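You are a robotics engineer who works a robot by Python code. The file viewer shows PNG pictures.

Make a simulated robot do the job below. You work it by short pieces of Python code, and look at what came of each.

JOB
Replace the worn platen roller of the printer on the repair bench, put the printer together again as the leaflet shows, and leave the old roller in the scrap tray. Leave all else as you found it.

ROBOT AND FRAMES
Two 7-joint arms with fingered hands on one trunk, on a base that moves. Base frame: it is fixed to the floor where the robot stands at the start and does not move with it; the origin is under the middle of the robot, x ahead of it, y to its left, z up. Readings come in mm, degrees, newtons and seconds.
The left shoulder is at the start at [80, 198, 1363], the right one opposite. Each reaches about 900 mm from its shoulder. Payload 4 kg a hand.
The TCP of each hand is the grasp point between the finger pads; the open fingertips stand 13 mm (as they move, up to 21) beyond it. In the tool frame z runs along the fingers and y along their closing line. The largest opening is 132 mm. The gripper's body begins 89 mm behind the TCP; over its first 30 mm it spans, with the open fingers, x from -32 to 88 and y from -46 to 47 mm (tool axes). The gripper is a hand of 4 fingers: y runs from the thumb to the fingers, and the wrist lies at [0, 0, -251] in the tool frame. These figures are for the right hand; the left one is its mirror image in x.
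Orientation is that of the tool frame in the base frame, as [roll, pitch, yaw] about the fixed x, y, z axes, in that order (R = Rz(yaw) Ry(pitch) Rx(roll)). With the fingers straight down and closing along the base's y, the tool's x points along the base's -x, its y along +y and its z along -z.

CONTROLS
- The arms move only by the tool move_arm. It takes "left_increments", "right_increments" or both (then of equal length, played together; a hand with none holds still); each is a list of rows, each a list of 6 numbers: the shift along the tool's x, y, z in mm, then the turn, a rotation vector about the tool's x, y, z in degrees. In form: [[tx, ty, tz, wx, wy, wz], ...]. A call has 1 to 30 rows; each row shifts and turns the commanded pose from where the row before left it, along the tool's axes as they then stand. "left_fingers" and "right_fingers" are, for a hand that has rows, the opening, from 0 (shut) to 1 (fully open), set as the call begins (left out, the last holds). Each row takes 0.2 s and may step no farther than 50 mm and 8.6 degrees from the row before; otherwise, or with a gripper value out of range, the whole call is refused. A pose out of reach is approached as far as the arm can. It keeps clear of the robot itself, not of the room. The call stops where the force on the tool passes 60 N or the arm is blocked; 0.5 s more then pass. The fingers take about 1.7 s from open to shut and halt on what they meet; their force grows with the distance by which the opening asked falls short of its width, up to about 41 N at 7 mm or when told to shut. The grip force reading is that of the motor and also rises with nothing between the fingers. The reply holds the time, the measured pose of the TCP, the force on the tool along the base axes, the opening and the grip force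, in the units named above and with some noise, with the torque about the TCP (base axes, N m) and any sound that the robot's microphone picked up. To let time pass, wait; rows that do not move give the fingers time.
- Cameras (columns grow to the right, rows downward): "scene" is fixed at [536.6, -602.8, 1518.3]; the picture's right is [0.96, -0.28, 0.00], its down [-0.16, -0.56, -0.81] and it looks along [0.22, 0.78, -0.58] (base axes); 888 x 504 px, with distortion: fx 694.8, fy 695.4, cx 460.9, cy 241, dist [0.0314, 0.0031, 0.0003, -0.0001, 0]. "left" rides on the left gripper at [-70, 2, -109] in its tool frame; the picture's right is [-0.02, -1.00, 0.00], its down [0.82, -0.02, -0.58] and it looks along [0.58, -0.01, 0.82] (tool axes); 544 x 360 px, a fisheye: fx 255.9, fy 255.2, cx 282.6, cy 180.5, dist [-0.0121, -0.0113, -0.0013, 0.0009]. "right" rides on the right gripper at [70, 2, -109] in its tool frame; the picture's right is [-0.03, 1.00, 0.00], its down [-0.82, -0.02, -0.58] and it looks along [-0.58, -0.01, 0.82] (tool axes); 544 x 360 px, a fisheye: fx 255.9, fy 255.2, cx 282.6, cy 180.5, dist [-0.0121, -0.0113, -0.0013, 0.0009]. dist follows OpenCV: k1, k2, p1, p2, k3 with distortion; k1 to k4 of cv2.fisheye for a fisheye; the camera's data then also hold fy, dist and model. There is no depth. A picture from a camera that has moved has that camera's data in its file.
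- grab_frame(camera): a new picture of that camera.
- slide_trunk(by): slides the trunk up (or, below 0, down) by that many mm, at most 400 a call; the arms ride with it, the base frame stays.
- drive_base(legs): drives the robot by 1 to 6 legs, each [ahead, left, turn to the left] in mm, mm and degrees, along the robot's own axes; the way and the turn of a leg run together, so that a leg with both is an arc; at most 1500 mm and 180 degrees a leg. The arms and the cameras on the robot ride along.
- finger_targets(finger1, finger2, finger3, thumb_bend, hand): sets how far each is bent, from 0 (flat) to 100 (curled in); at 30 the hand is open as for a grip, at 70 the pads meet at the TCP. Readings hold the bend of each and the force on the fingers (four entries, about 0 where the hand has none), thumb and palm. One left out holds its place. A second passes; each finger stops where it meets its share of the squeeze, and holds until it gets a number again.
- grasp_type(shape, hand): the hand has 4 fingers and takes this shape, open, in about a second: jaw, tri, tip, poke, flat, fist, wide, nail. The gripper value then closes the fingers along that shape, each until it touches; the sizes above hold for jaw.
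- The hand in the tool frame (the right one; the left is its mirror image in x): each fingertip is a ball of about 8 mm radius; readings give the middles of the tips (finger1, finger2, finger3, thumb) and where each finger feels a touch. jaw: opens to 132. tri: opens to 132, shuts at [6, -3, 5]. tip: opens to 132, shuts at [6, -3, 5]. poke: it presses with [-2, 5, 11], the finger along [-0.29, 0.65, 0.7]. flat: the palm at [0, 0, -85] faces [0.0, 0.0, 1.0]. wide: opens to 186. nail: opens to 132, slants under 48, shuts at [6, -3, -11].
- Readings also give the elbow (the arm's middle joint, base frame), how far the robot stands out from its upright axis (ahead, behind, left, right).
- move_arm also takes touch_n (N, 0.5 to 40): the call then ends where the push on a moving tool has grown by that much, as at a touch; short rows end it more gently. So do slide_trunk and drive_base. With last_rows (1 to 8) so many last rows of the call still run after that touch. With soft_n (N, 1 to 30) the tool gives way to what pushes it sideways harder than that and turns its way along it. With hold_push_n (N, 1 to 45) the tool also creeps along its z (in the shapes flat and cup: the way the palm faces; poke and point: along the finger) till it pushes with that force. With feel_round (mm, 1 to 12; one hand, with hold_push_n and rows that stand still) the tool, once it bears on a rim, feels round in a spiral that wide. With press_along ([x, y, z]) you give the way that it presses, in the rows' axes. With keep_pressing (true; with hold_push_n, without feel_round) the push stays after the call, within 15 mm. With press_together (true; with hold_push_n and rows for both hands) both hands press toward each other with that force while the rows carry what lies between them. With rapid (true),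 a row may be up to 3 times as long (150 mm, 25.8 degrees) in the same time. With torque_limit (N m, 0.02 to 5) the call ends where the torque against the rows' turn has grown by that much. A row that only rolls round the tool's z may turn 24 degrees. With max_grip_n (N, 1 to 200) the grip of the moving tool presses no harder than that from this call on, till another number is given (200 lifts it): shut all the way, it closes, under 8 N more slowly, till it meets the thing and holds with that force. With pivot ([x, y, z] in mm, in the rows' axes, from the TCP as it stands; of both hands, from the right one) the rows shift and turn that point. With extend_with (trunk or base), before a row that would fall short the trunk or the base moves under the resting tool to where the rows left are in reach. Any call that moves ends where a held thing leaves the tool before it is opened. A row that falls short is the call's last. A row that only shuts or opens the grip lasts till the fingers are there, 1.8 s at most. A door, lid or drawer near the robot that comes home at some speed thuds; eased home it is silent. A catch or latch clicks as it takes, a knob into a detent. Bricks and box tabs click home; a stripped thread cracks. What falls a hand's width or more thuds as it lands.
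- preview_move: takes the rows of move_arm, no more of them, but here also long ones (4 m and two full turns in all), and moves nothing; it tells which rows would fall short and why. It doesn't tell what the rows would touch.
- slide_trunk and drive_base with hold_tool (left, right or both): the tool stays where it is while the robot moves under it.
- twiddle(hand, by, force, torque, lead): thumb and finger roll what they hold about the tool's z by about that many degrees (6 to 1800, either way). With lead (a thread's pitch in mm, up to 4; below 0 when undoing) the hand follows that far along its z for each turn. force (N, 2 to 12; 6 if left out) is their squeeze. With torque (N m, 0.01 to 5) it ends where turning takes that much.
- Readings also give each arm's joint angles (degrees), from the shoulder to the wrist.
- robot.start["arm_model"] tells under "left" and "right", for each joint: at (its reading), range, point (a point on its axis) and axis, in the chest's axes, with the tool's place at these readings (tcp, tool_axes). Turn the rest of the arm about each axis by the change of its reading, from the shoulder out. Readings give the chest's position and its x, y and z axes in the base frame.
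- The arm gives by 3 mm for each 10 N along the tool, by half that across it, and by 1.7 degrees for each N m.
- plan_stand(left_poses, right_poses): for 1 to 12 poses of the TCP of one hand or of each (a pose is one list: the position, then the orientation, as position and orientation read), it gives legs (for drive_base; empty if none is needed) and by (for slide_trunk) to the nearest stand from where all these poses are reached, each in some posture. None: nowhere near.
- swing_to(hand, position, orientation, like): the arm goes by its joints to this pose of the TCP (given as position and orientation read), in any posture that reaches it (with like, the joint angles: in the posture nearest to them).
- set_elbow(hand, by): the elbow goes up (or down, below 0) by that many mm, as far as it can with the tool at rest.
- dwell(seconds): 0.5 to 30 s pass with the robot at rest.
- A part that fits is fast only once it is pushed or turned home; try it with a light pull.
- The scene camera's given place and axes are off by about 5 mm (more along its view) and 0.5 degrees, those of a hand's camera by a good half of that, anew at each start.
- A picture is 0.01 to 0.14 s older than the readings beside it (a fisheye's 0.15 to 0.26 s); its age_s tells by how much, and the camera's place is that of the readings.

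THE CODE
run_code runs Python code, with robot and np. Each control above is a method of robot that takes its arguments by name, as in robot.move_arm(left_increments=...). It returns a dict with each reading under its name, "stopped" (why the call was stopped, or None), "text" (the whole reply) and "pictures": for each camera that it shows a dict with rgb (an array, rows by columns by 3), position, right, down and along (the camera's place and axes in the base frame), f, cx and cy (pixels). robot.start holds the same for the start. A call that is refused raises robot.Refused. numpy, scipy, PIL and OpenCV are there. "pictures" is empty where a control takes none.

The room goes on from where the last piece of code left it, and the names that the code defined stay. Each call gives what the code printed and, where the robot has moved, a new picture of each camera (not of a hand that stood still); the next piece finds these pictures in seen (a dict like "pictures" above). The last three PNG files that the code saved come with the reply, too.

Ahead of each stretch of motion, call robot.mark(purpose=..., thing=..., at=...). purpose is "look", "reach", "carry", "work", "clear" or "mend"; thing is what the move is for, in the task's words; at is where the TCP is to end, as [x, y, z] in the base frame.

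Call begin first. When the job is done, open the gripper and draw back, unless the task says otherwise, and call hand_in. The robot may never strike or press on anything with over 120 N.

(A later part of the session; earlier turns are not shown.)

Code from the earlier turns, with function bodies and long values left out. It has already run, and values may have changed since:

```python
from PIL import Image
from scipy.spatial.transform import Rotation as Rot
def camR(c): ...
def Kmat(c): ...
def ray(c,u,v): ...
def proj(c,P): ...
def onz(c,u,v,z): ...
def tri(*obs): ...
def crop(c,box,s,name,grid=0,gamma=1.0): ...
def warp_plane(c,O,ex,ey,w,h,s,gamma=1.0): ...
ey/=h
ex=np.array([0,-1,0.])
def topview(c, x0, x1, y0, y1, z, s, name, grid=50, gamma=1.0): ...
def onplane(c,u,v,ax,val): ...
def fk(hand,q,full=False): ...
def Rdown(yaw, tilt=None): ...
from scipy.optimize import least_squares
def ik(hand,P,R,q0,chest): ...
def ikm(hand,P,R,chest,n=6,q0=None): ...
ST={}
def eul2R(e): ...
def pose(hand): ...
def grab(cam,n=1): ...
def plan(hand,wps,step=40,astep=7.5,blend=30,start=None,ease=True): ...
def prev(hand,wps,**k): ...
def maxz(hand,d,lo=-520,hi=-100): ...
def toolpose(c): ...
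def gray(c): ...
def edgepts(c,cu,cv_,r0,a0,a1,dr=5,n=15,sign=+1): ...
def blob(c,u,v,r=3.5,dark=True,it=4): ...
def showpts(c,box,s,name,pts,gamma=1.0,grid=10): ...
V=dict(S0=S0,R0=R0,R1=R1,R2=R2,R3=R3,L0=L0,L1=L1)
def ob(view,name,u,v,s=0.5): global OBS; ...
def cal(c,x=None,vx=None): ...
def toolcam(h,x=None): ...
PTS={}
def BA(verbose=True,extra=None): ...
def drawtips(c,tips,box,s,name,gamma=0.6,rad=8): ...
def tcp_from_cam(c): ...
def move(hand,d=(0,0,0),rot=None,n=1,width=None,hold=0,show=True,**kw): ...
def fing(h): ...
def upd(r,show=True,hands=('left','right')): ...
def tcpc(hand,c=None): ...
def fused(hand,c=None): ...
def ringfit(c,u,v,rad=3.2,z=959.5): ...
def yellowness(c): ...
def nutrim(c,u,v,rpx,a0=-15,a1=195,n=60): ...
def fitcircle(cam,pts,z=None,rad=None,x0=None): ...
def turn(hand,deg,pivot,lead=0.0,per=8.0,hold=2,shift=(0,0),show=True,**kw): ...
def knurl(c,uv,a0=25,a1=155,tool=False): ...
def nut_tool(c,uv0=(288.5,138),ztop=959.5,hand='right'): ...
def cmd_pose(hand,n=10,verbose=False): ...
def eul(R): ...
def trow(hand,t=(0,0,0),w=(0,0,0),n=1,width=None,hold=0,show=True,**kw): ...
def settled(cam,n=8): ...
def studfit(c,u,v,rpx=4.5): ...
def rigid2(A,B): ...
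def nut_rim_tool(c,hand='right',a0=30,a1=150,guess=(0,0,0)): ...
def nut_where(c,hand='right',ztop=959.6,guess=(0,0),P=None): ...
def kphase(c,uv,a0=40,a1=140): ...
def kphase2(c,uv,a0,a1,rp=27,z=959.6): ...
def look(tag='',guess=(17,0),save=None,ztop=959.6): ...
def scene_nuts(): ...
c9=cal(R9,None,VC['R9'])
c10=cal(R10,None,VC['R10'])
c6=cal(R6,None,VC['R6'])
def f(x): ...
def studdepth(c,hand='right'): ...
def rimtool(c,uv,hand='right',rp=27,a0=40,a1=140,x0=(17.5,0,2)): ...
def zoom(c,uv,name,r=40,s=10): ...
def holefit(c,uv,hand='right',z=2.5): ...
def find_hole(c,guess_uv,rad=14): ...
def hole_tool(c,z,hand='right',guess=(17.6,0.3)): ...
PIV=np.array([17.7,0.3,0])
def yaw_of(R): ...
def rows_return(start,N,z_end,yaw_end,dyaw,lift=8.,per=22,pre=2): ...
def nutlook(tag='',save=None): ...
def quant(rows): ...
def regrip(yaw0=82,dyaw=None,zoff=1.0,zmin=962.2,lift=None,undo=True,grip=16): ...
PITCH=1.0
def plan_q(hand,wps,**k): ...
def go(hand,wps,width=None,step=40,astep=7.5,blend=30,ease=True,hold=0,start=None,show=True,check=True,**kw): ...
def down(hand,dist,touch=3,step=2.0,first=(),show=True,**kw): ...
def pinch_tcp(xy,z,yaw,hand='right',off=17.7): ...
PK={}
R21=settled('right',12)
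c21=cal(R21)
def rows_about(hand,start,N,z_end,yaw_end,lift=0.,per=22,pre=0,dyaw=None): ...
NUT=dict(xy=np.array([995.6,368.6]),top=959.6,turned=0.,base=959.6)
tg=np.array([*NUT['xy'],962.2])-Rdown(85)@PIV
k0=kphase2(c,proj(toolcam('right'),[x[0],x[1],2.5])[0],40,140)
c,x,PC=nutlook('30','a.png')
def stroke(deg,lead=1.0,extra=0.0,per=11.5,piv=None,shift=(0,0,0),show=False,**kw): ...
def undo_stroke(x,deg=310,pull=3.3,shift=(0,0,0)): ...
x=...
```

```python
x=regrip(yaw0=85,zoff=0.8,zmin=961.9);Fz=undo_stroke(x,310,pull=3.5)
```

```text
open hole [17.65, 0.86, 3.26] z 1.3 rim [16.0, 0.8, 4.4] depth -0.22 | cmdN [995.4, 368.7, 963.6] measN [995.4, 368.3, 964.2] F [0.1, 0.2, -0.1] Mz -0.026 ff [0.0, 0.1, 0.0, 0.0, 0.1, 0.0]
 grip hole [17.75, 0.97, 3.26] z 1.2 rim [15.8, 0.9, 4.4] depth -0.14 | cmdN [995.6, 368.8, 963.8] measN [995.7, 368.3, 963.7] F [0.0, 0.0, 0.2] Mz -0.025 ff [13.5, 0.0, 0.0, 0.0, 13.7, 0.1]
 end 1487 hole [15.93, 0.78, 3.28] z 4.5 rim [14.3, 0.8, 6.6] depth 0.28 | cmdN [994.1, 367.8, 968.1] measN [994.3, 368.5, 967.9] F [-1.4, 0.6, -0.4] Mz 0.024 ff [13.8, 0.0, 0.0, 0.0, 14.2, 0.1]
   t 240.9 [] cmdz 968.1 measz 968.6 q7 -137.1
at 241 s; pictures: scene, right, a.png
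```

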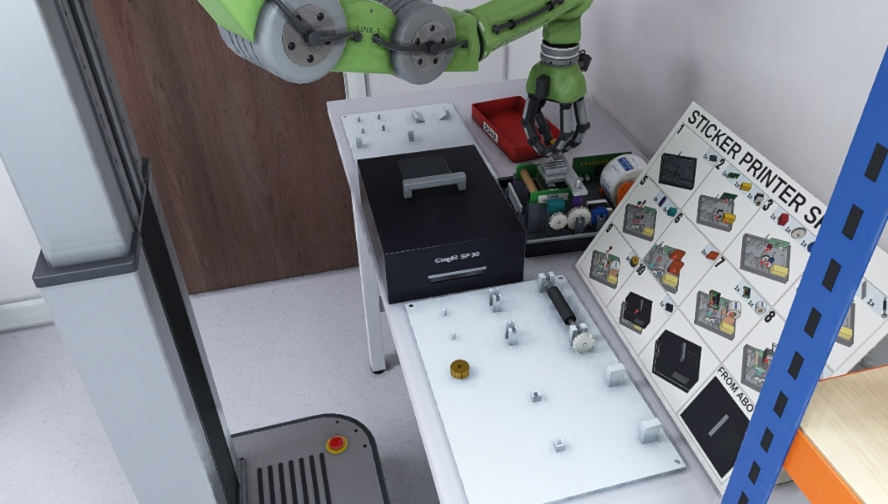

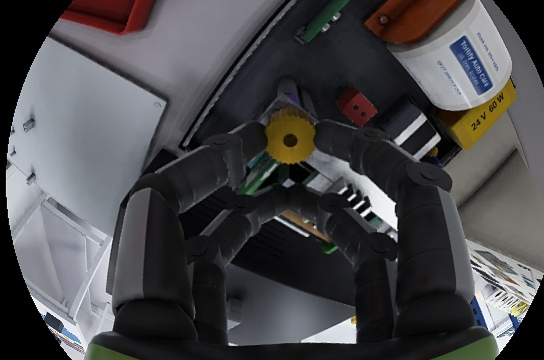

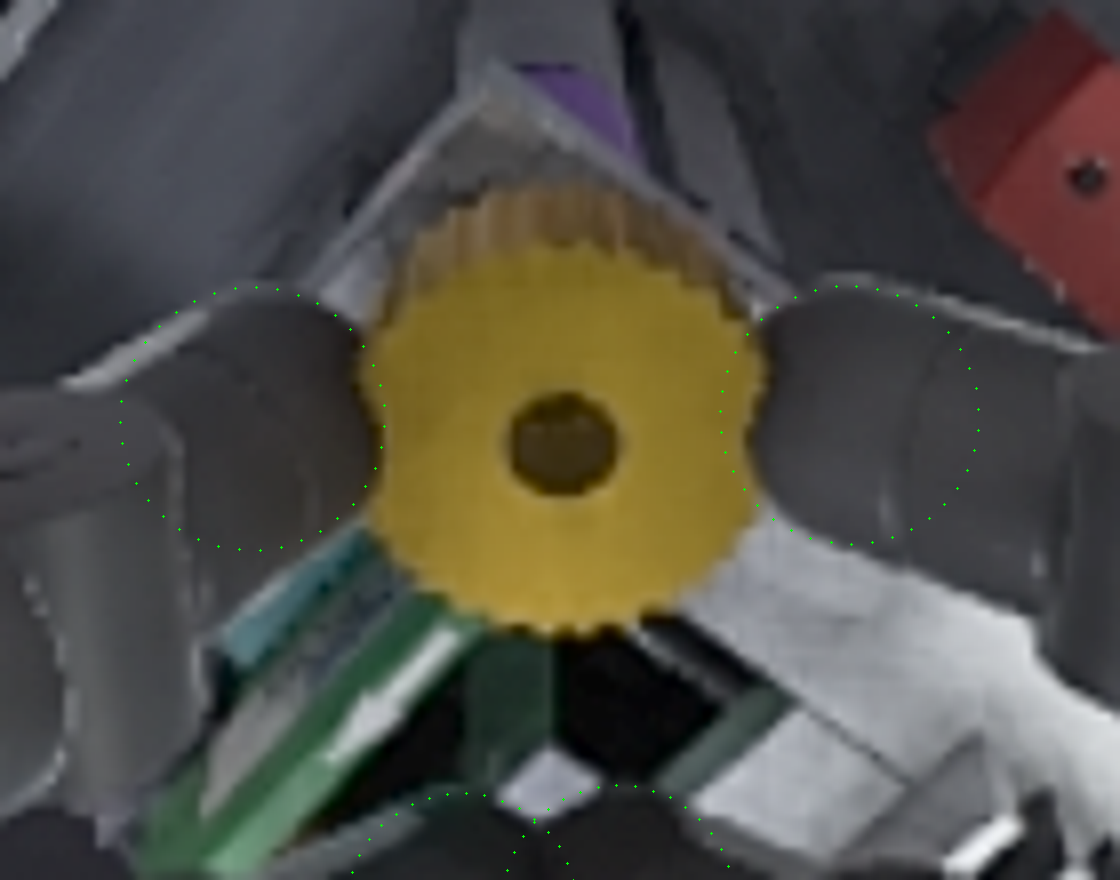

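```python
NUTL=dict(NUT)
robot.mark(purpose='carry',thing='left thumb nut',at=[715,-55,872])
r=trow('right',(0,0,-13),n=4,touch_n=4);assert not r['stopped']
SPOT_L=(712,-72);tg=pinch_tcp(SPOT_L,872.2,260);P=cmd_pose('right',8)
r=go('right',[(P[0]+[-8,-8,24],None,15),([860,120,1005],None,70),(tg+[0,0,70],Rdown(260),45),(tg+[0,0,8],None)],astep=8,step=42,start=P)
r=trow('right',(0,0,8),n=3,hold=2)
c=settled('right',8);V['R22']=R22=c;PK['nutL']=cmd_pose('right',8);print(PK['nutL'][0],tcpc('right',c)[0])
```

```text
t 242.3 stopped: None
right [980.9, 359.1, 981.1] [-179.7, 0.2, 35.1] F [0.8, -0.1, -0.1] M [-0.01, 0.0, -0.01] w 13.0 g 15.9 
t 247.4 stopped: None
right [716.3, -54.4, 880.7] [179.8, 0.1, -99.9] F [0.3, -0.2, 0.0] M [0.01, 0.03, -0.01] w 13.0 g 16.5 
t 248.5 stopped: None
right [715.5, -54.7, 873.5] [179.8, 0.1, -100.0] F [0.0, -0.3, 0.7] M [0.01, 0.0, -0.03] w 13.0 g 16.0 [-0.59, -0.29, 0.44]
[715.2 -54.6 872. ] [716.7 -53.9 873.6]
at 249 s; pictures: scene, right
```

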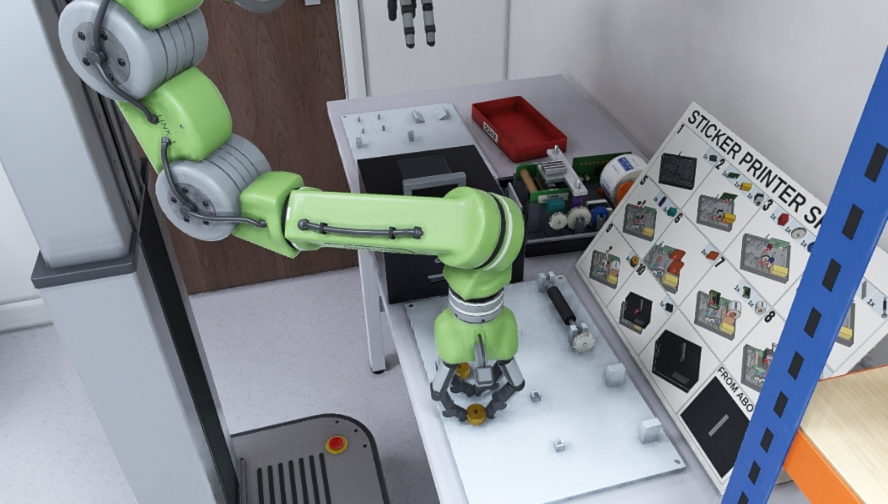

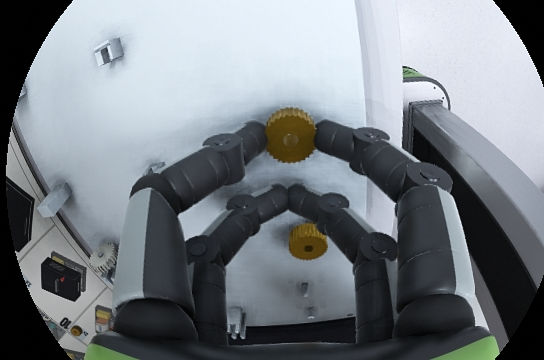

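```python
robot.mark(purpose='clear',thing='left thumb nut',at=[715,-55,920])
r=trow('right',width=38,hold=1)
R23=settled('right',8);V['R23']=R23
S8=grab('scene',24);V['S8']=S8
crop(S8,(505,135,625,245),12,'a.png',10,0.6)
crop(R21,(150,20,400,290),5.5,'b.png',10,0.6)
W=warp_plane(cal(R23),np.array([1100,170,1116.]),ex,ey,430,300,3.0);Image.fromarray(W).save('c.png')
```

```text
t 250.1 stopped: None
right [715.7, -54.7, 873.3] [179.8, 0.1, -99.9] F [0.1, -0.2, -0.7] M [0.01, 0.02, 0.01] w 39.7 g 0.0 [-0.2, 0.1, 0.32]
at 250 s; pictures: scene, right, a.png, b.png, c.png
```

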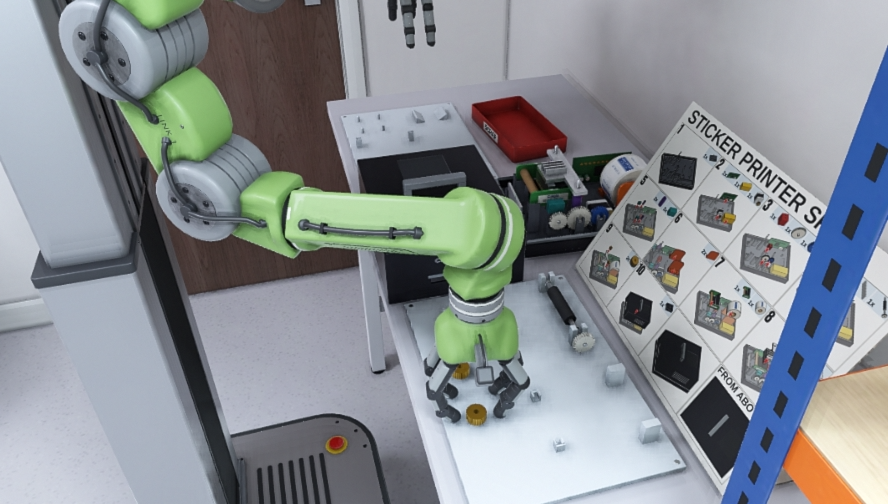

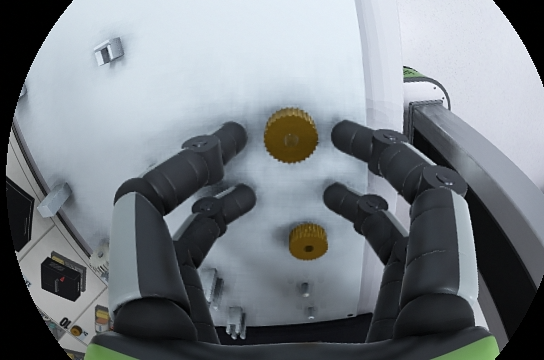

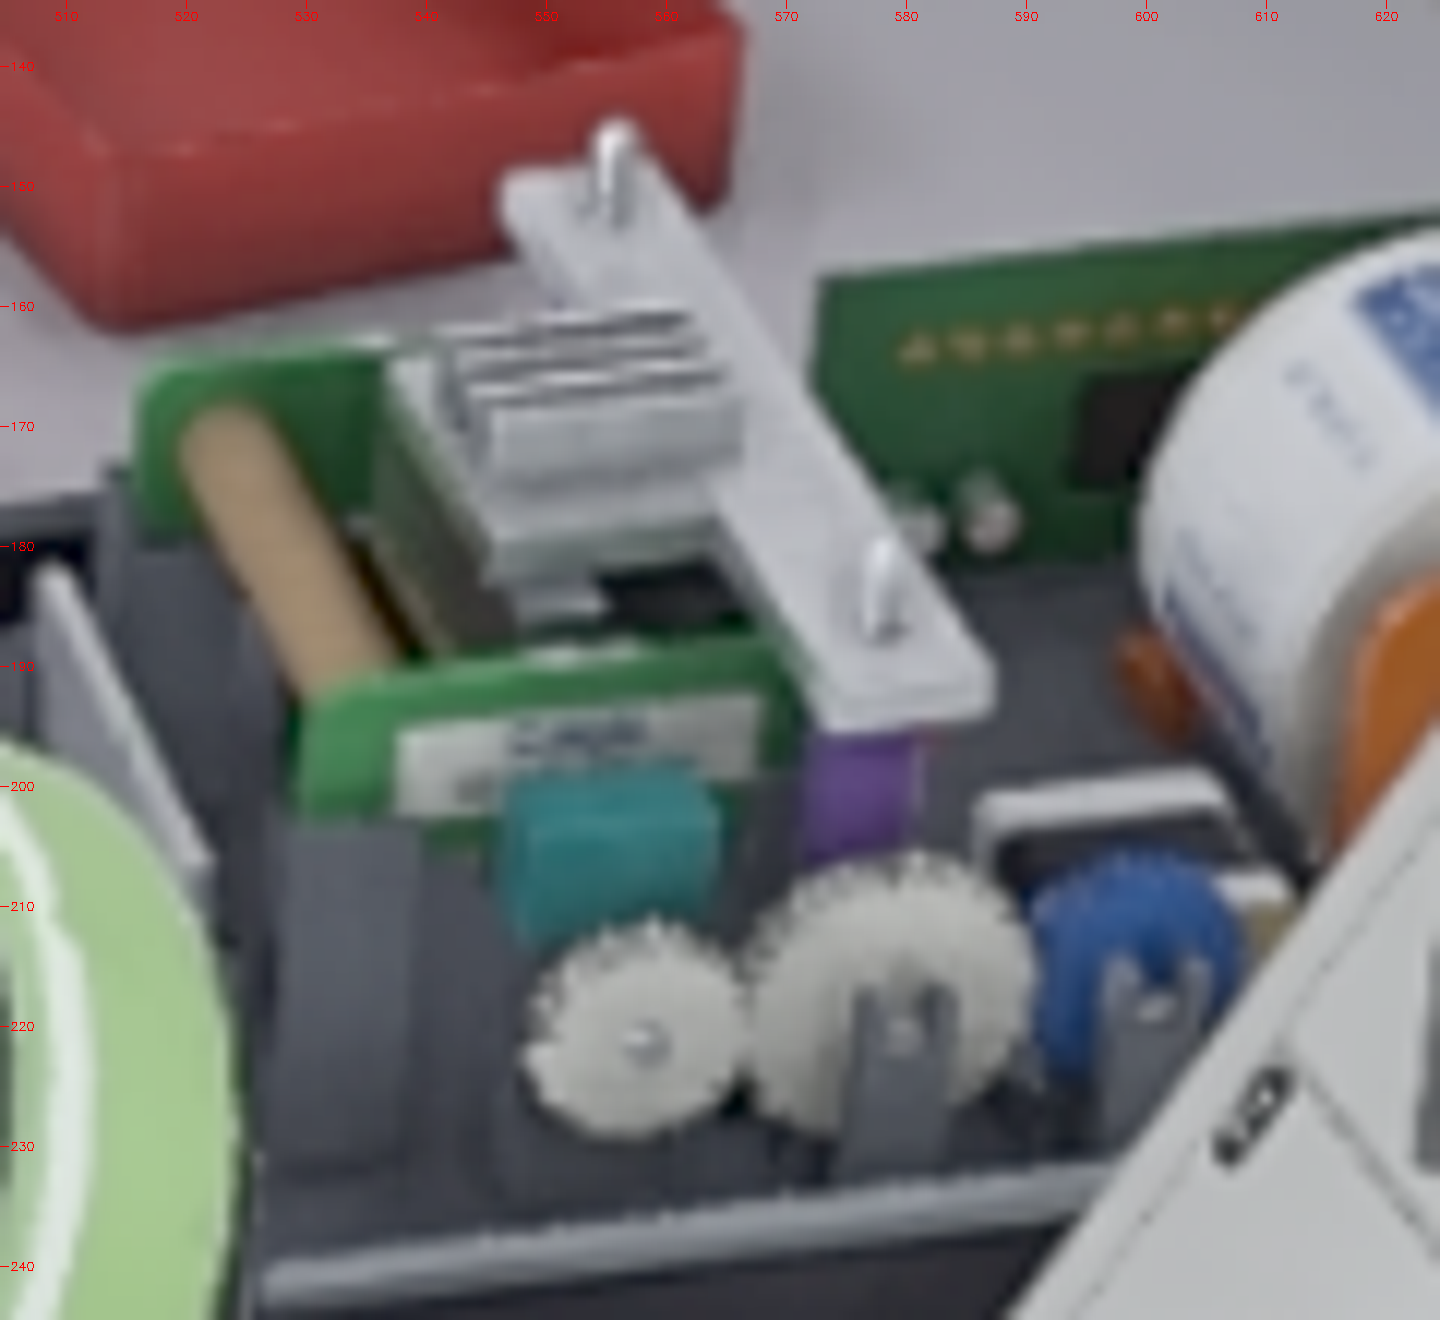

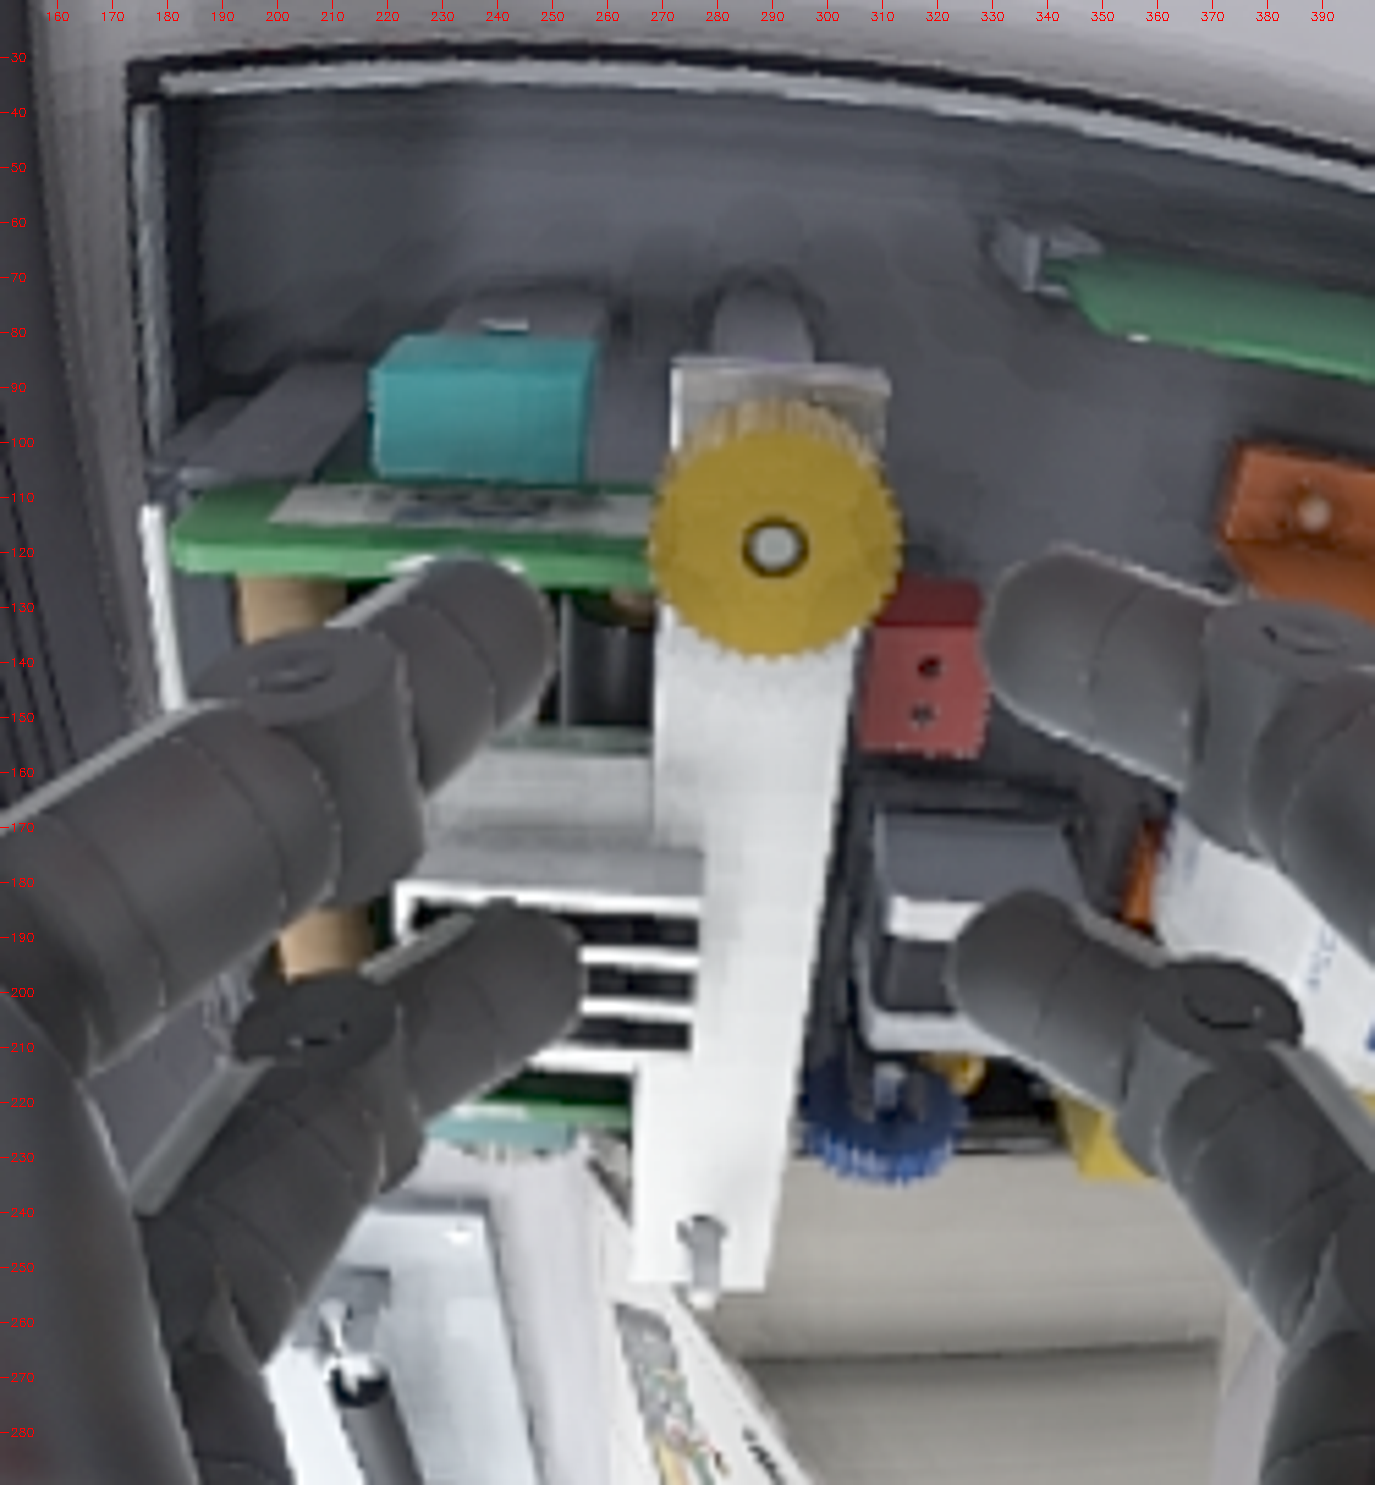

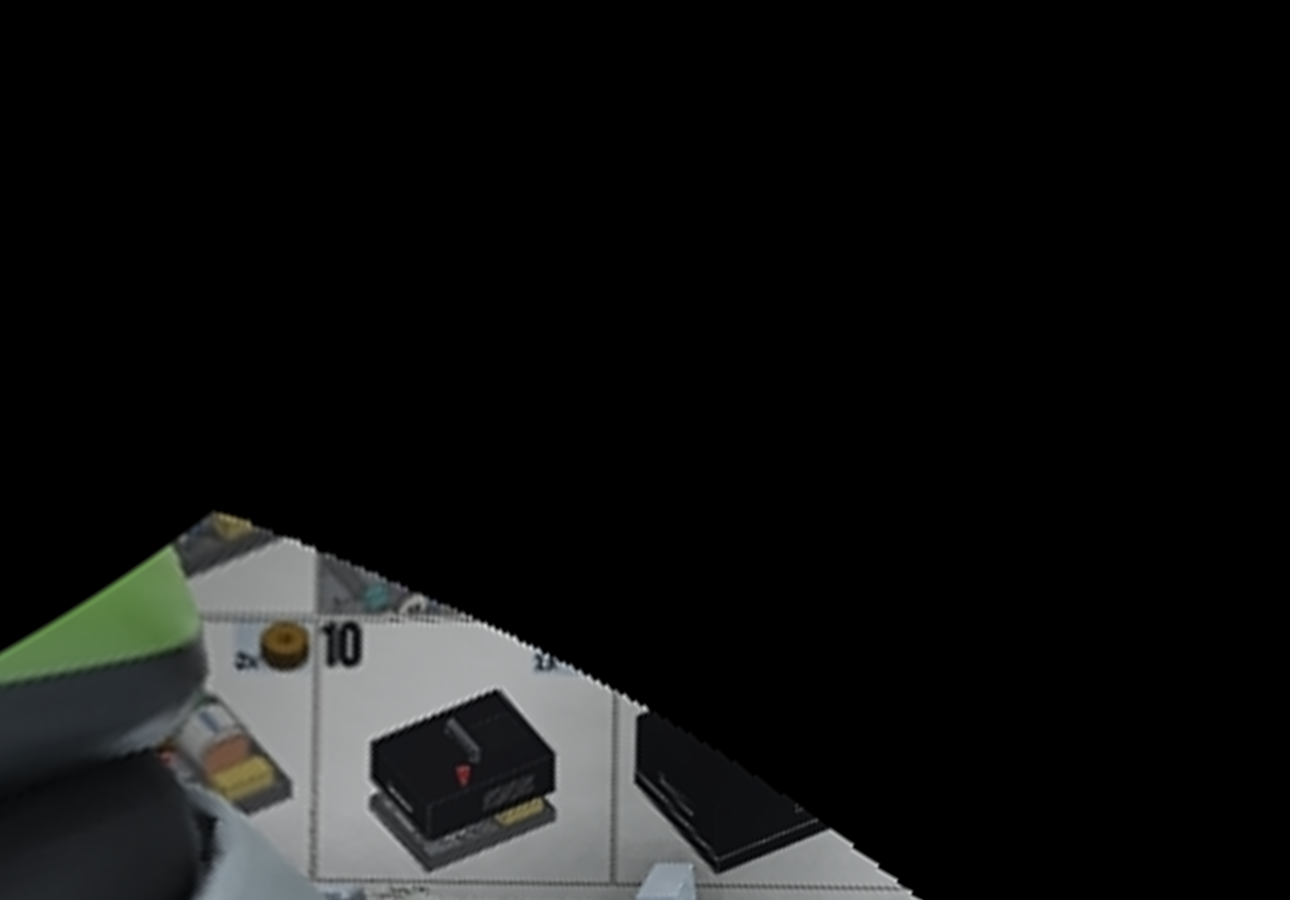

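```python
class Frame:
    def __init__(s,a,b):
        a=np.array(a[:2],float);b=np.array(b[:2],float);s.o=np.r_[(a+b)/2,0];d=b-a;s.yaw=np.degrees(np.arctan2(-d[0],d[1]));s.R=Rot.from_euler('z',s.yaw,degrees=True).as_matrix()
    def w(s,p): return s.o+s.R@np.array(p,float)
    def l(s,p): return s.R.T@(np.array(p,float)-s.o)
F0=Frame(PTS['nutR'],PTS['nutL']);F1=Frame((984.3,253.2),(995.3,368.6));print(F0.yaw,F1.yaw,F1.o)
def cyl(rays,x0):
    def f(x): return [abs(d[0]*(x[1]-o[2])-d[2]*(x[0]-o[0]))/np.hypot(d[0],d[2])-x[2] for o,d in rays]
    s=least_squares(f,x0);return s.x,s.fun
def lray(F,c,u,v):
    o,d=ray(c,u,v);return F.l(o),F.R.T@d
print('tan roll',cyl([lray(F0,c9,320,116),lray(F0,c9,320,132.5),lray(F0,c10,185,60),lray(F0,c10,203.5,60),lray(F0,c6,294,267.7),lray(F0,c6,294,279.2)],[-62,925,7]))
for k in ('armFR','armFL','barFR','capR_FR','capR_BR','capL_FL','prFRb','prFLb','prBLt'): print(k,F0.l(PTS[k]))
cs8=cal(S8);print('studs',onz(cs8,578,180,959.1),onz(cs8,555.8,145.3,959.1))
print('green top',F0.l(tri((c9,268.5,148),(c10,216,101.5))[0]),F0.l(tri((c9,269.5,163.5),(c10,239,100))[0]))
for P in ([700,-130,950],[680,-60,950],[720,-160,930],[660,-120,960]):
    print(P,proj(cs8,[P,np.array(P)+[0,0,150],np.array(P)+[0,0,290]]).round(0).tolist())
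```

```text
-1.0770672520794073 -5.445018035698834 [989.8 310.9   0. ]
tan roll (array([-60.1, 924.3,   7. ]), array([ 0.1,  0.7, -0.2, -0.5,  0.1, -0.3]))
armFR [-43.6 -24.7 946.2]
armFL [-42.8  24.7 945.9]
barFR [-12.6 -73.7 946.7]
capR_FR [-49.2 -64.3 924.8]
capR_BR [-22.6 -65.3 924.4]
capL_FL [-49.2  64.4 925.6]
prFRb [ -99.1 -104.8  854.1]
prFLb [-99.8 102.5 854. ]
prBLt [178.7 103.4 971.1]
studs [983.3 252.6 959.1] [994.5 369.6 959.1]
green top [-43.6 -44.1 937.4] [-27.5 -44.2 936.9]
[700, -130, 950] [[481.0, 404.0], [483.0, 297.0], [486.0, 168.0]]
[680, -60, 950] [[446.0, 362.0], [443.0, 258.0], [441.0, 133.0]]
[720, -160, 930] [[508.0, 434.0], [513.0, 329.0], [520.0, 203.0]]
[660, -120, 960] [[443.0, 399.0], [439.0, 290.0], [436.0, 158.0]]
at 250 s; pictures: none, as the robot has not moved
```

```python
YB=270+F1.yaw;gb=F1.w([-15.5,0,950.2]);print(gb,YB)
robot.mark(purpose='reach',thing='print head bridge',at=gb.tolist())
P=cmd_pose('right',8)
r=go('right',[(P[0]+[0,0,50],None,35),([790,60,1010],None,70),(gb+[0,0,48],Rdown(YB))],width=100,start=P)
r=upd(robot.grasp_type(shape='jaw',hand='right'),True,('right',))
R24=settled('right',16);V['R24']=R24;print(tcpc('right',R24)[0],cmd_pose('right',8)[0])
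crop(R24,(160,20,420,280),5.5,'a.png',10,0.6)
```

```text
[974.4 312.4 950.2] 264.5549819643012
t 254.3 stopped: None
right [975.3, 312.8, 998.0] [180.0, 0.0, -95.8] F [0.3, -0.7, -0.2] M [0.01, 0.0, -0.01] w 98.5 g 0.0 
t 255.2 stopped: None
right [975.4, 312.6, 998.2] [-179.9, 0.0, -95.8] F [-0.5, 0.4, 0.0] M [0.03, -0.02, -0.05] w 130.0 g 0.1 
[975.9 313.  997.3] [974.7 312.2 998.5]
at 255 s; pictures: scene, right, a.png
```

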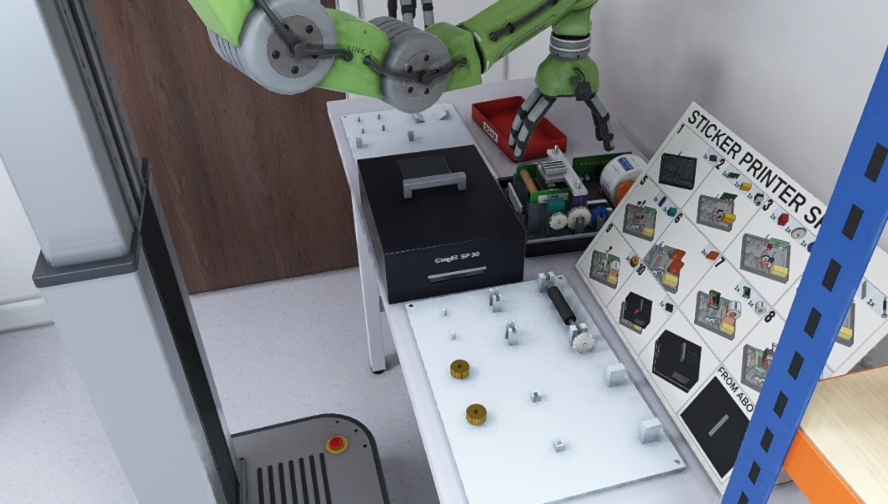

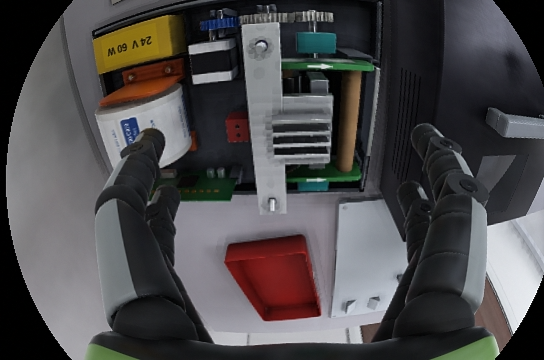

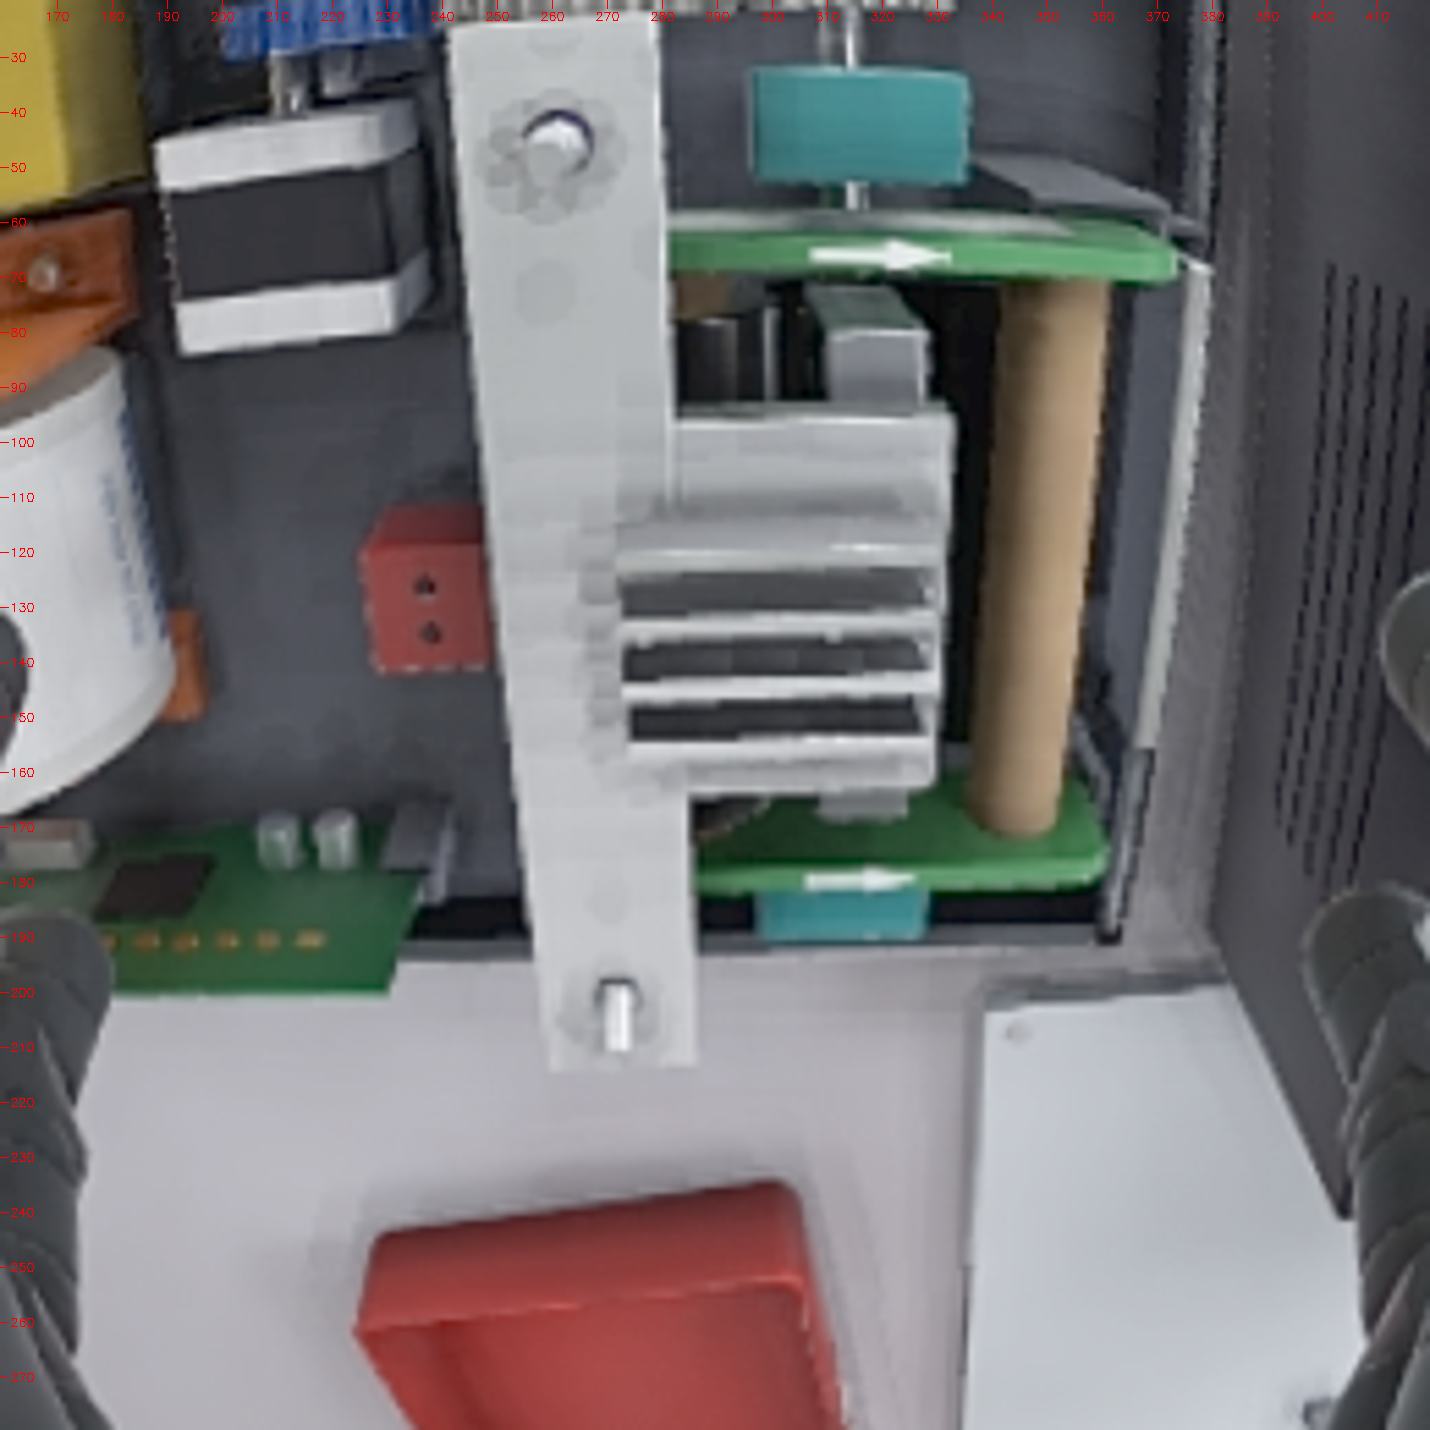

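```python
c24=cal(R24);zb=947.3
pts=dict(barBR=(241.5,25),barFR=(279.5,23.7),barBL=(259.5,214.3),barFL=(286,213.3),armFR=(332.5,96),armFL=(329.5,162),holeR=(261,45.7))
for k,uv in pts.items(): print(k,F1.l(onz(c24,*uv,zb)))
print('bar z by triangulation',F1.l(tri((c24,259.5,214.3),(c21,311.5,90))[0]),F1.l(tri((c24,241.5,25),(c21,288.5,254))[0]),F1.l(tri((c24,279.5,23.7),(c21,264.5,253))[0]),F1.l(tri((c24,286,213.3),(c21,271.7,88))[0]))
print('tray',[onz(c24,*uv,z).round(0).tolist() for uv,z in (((225,262),890),((305,252),890),((228,244),853),((303,234),853))])
r=go('right',[(gb+[0,0,20],Rdown(YB),8),(gb,None)],width=72,step=14,hold=2)
R25=settled('right',12);V['R25']=R25;print(tcpc('right',R25)[0]);fing('right')
drawtips(R25,ST['right_fingertips'],(150,20,430,280),5,'a.png',0.6,7.8)
s=grab('scene',12);crop(s,(505,135,625,245),10,'b.png',10,0.6)
```

```text
barBR [ 10.9 -70.3 947.3]
barFR [-11.  -69.7 947.3]
barBL [ 10.2  73.2 947.3]
barFL [-11.6  72.5 947.3]
armFR [-42.7 -24.  947.3]
armFL [-43.5  24.5 947.3]
holeR [  0.2 -56.5 947.3]
bar z by triangulation [ 10.6  72.5 948.1] [ 10.4 -70.3 947.6] [-11.1 -69.6 948.3] [-11.4  71.9 948. ]
tray [[1086.0, 520.0, 890.0], [974.0, 508.0, 890.0], [1088.0, 523.0, 853.0], [975.0, 512.0, 853.0]]
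t 256.9 stopped: None
right [974.4, 311.7, 949.9] [179.8, 0.0, -95.4] F [0.2, -0.5, 0.4] M [0.03, 0.0, 0.02] w 73.1 g 0.1 [0.04, 0.48, -0.45]
[975.3 311.6 949.2]
{'width': 73.1, 'grip_force': 0.1, 'bend': [49.0, 49.0, 49.0, 47.0], 'finger forces': [0.1, 0.0, 0.0, 0.0, 0.1, 0.1], 'fingertips': [[18.6, 43.3, 5.1], [-17.5, 41.7, 5.0], [-18.2, -42.7, 4.6], [17.9, -46.8, 5.4]], 'mean force': [0.04, 0.48, -0.45]}
at 257 s; pictures: scene, right, a.png, b.png
```

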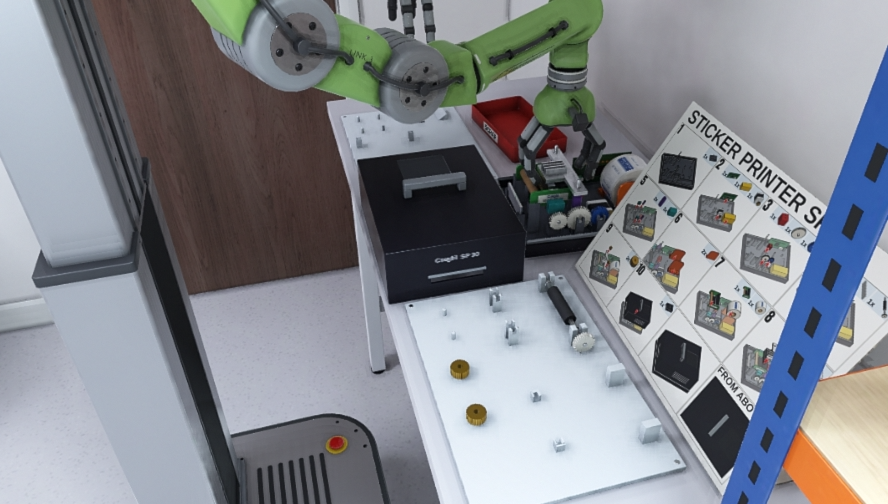

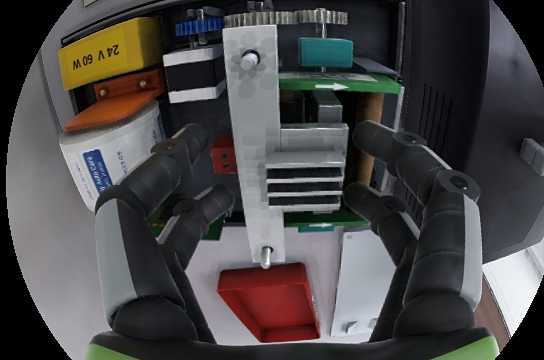

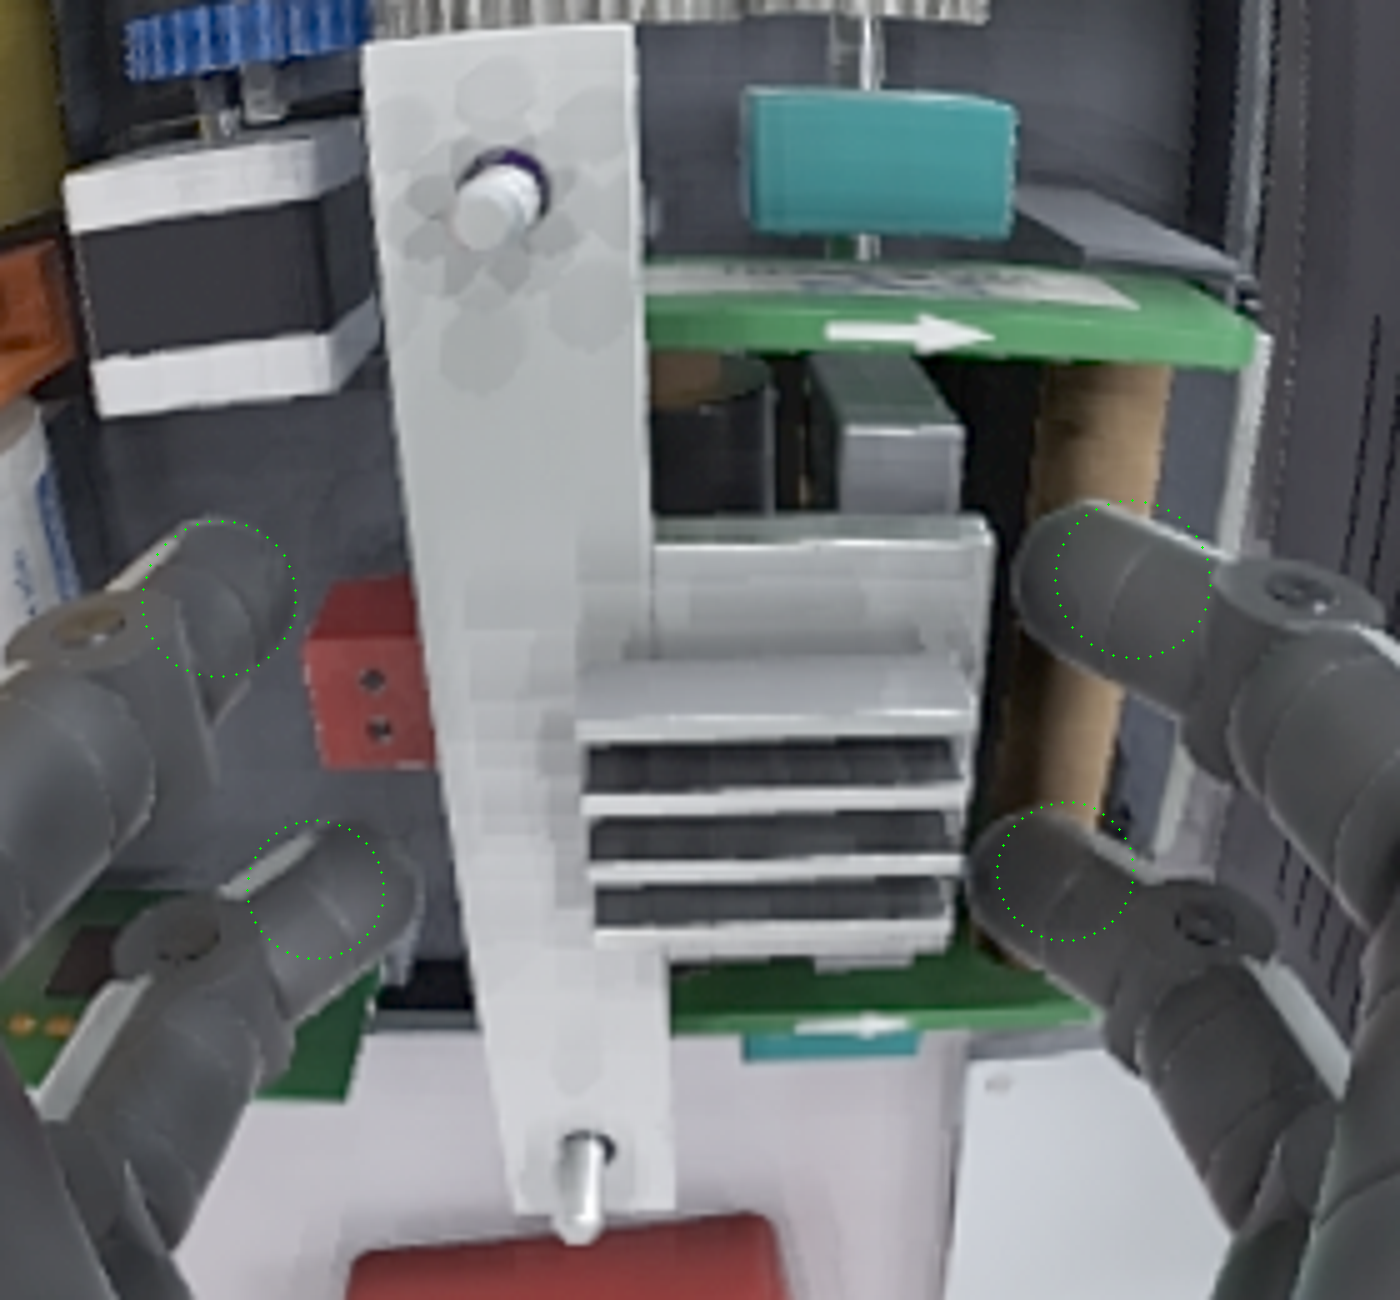

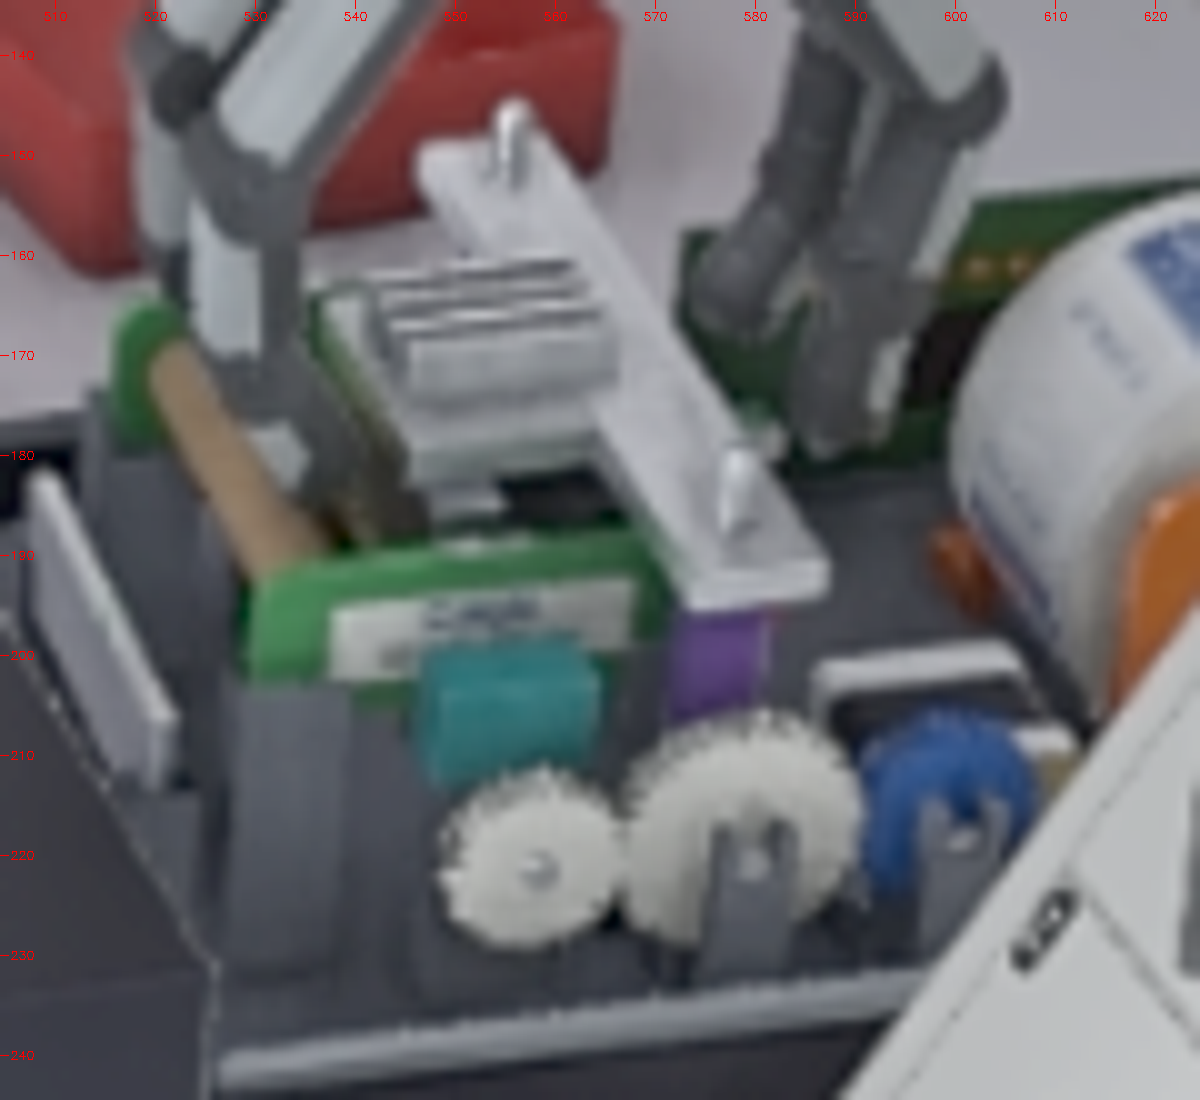

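```python
tc=toolcam('right');zt=950.0-948.0
px=lambda X,Y:(150+X/5-.5,20+Y/5-.5)
A=[onplane(tc,*px(*p),2,zt) for p in ((365,47),(515,1214),(995,540),(950,945))];print(A)
yc=((A[0][1]+A[1][1])/2+(A[2][1]+A[3][1])/2)/2;xc=(A[2][0]+A[3][0])/2;print(xc,yc)
robot.mark(purpose='reach',thing='print head bridge',at=gb.tolist())
r=trow('right',(round(xc*.7,1),round(yc*.8,1),0),width=0,hold=8,max_grip_n=35);fing('right')
R26=settled('right',16);V['R26']=R26;BR_HOME=cmd_pose('right',12);print(BR_HOME[0],eul(BR_HOME[1]),tcpc('right',R26)[0])
drawtips(R26,ST['right_fingertips'],(150,20,430,280),5,'a.png',0.6,7.8)
```

```text
[array([ 69.4, -25.7,   2. ]), array([-74.1, -25.2,   2. ]), array([23.7, 27.8,  2. ]), array([-25.3,  28.6,   2. ])]
-0.7755707735607018 1.3492014996106967
t 259.4 stopped: None
right [973.0, 313.2, 949.2] [179.9, 0.0, -95.4] F [2.3, -0.2, 0.0] M [-0.01, -0.04, 0.0] w 47.2 g 35.0 [0.54, -0.14, -0.06]
{'width': 47.2, 'grip_force': 35.0, 'bend': [56.0, 56.0, 56.0, 56.0], 'finger forces': [31.6, 31.3, 30.6, 0.0, 34.6, 0.1], 'fingertips': [[18.5, 31.9, 5.5], [-18.3, 32.5, 5.2], [-17.9, -31.4, 5.2], [17.5, -30.7, 4.7]], 'touch': [[17.8, 28.4, 4.6], [-17.9, 27.9, 4.5], [-18.9, -26.2, 4.2], [17.7, -25.6, 4.9]], 'mean force': [0.54, -0.14, -0.06]}
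[973.3 312.9 950.1] [-179.9, 0.03, -95.43] [974.3 313.3 949.1]
at 259 s; pictures: scene, right, a.png
```

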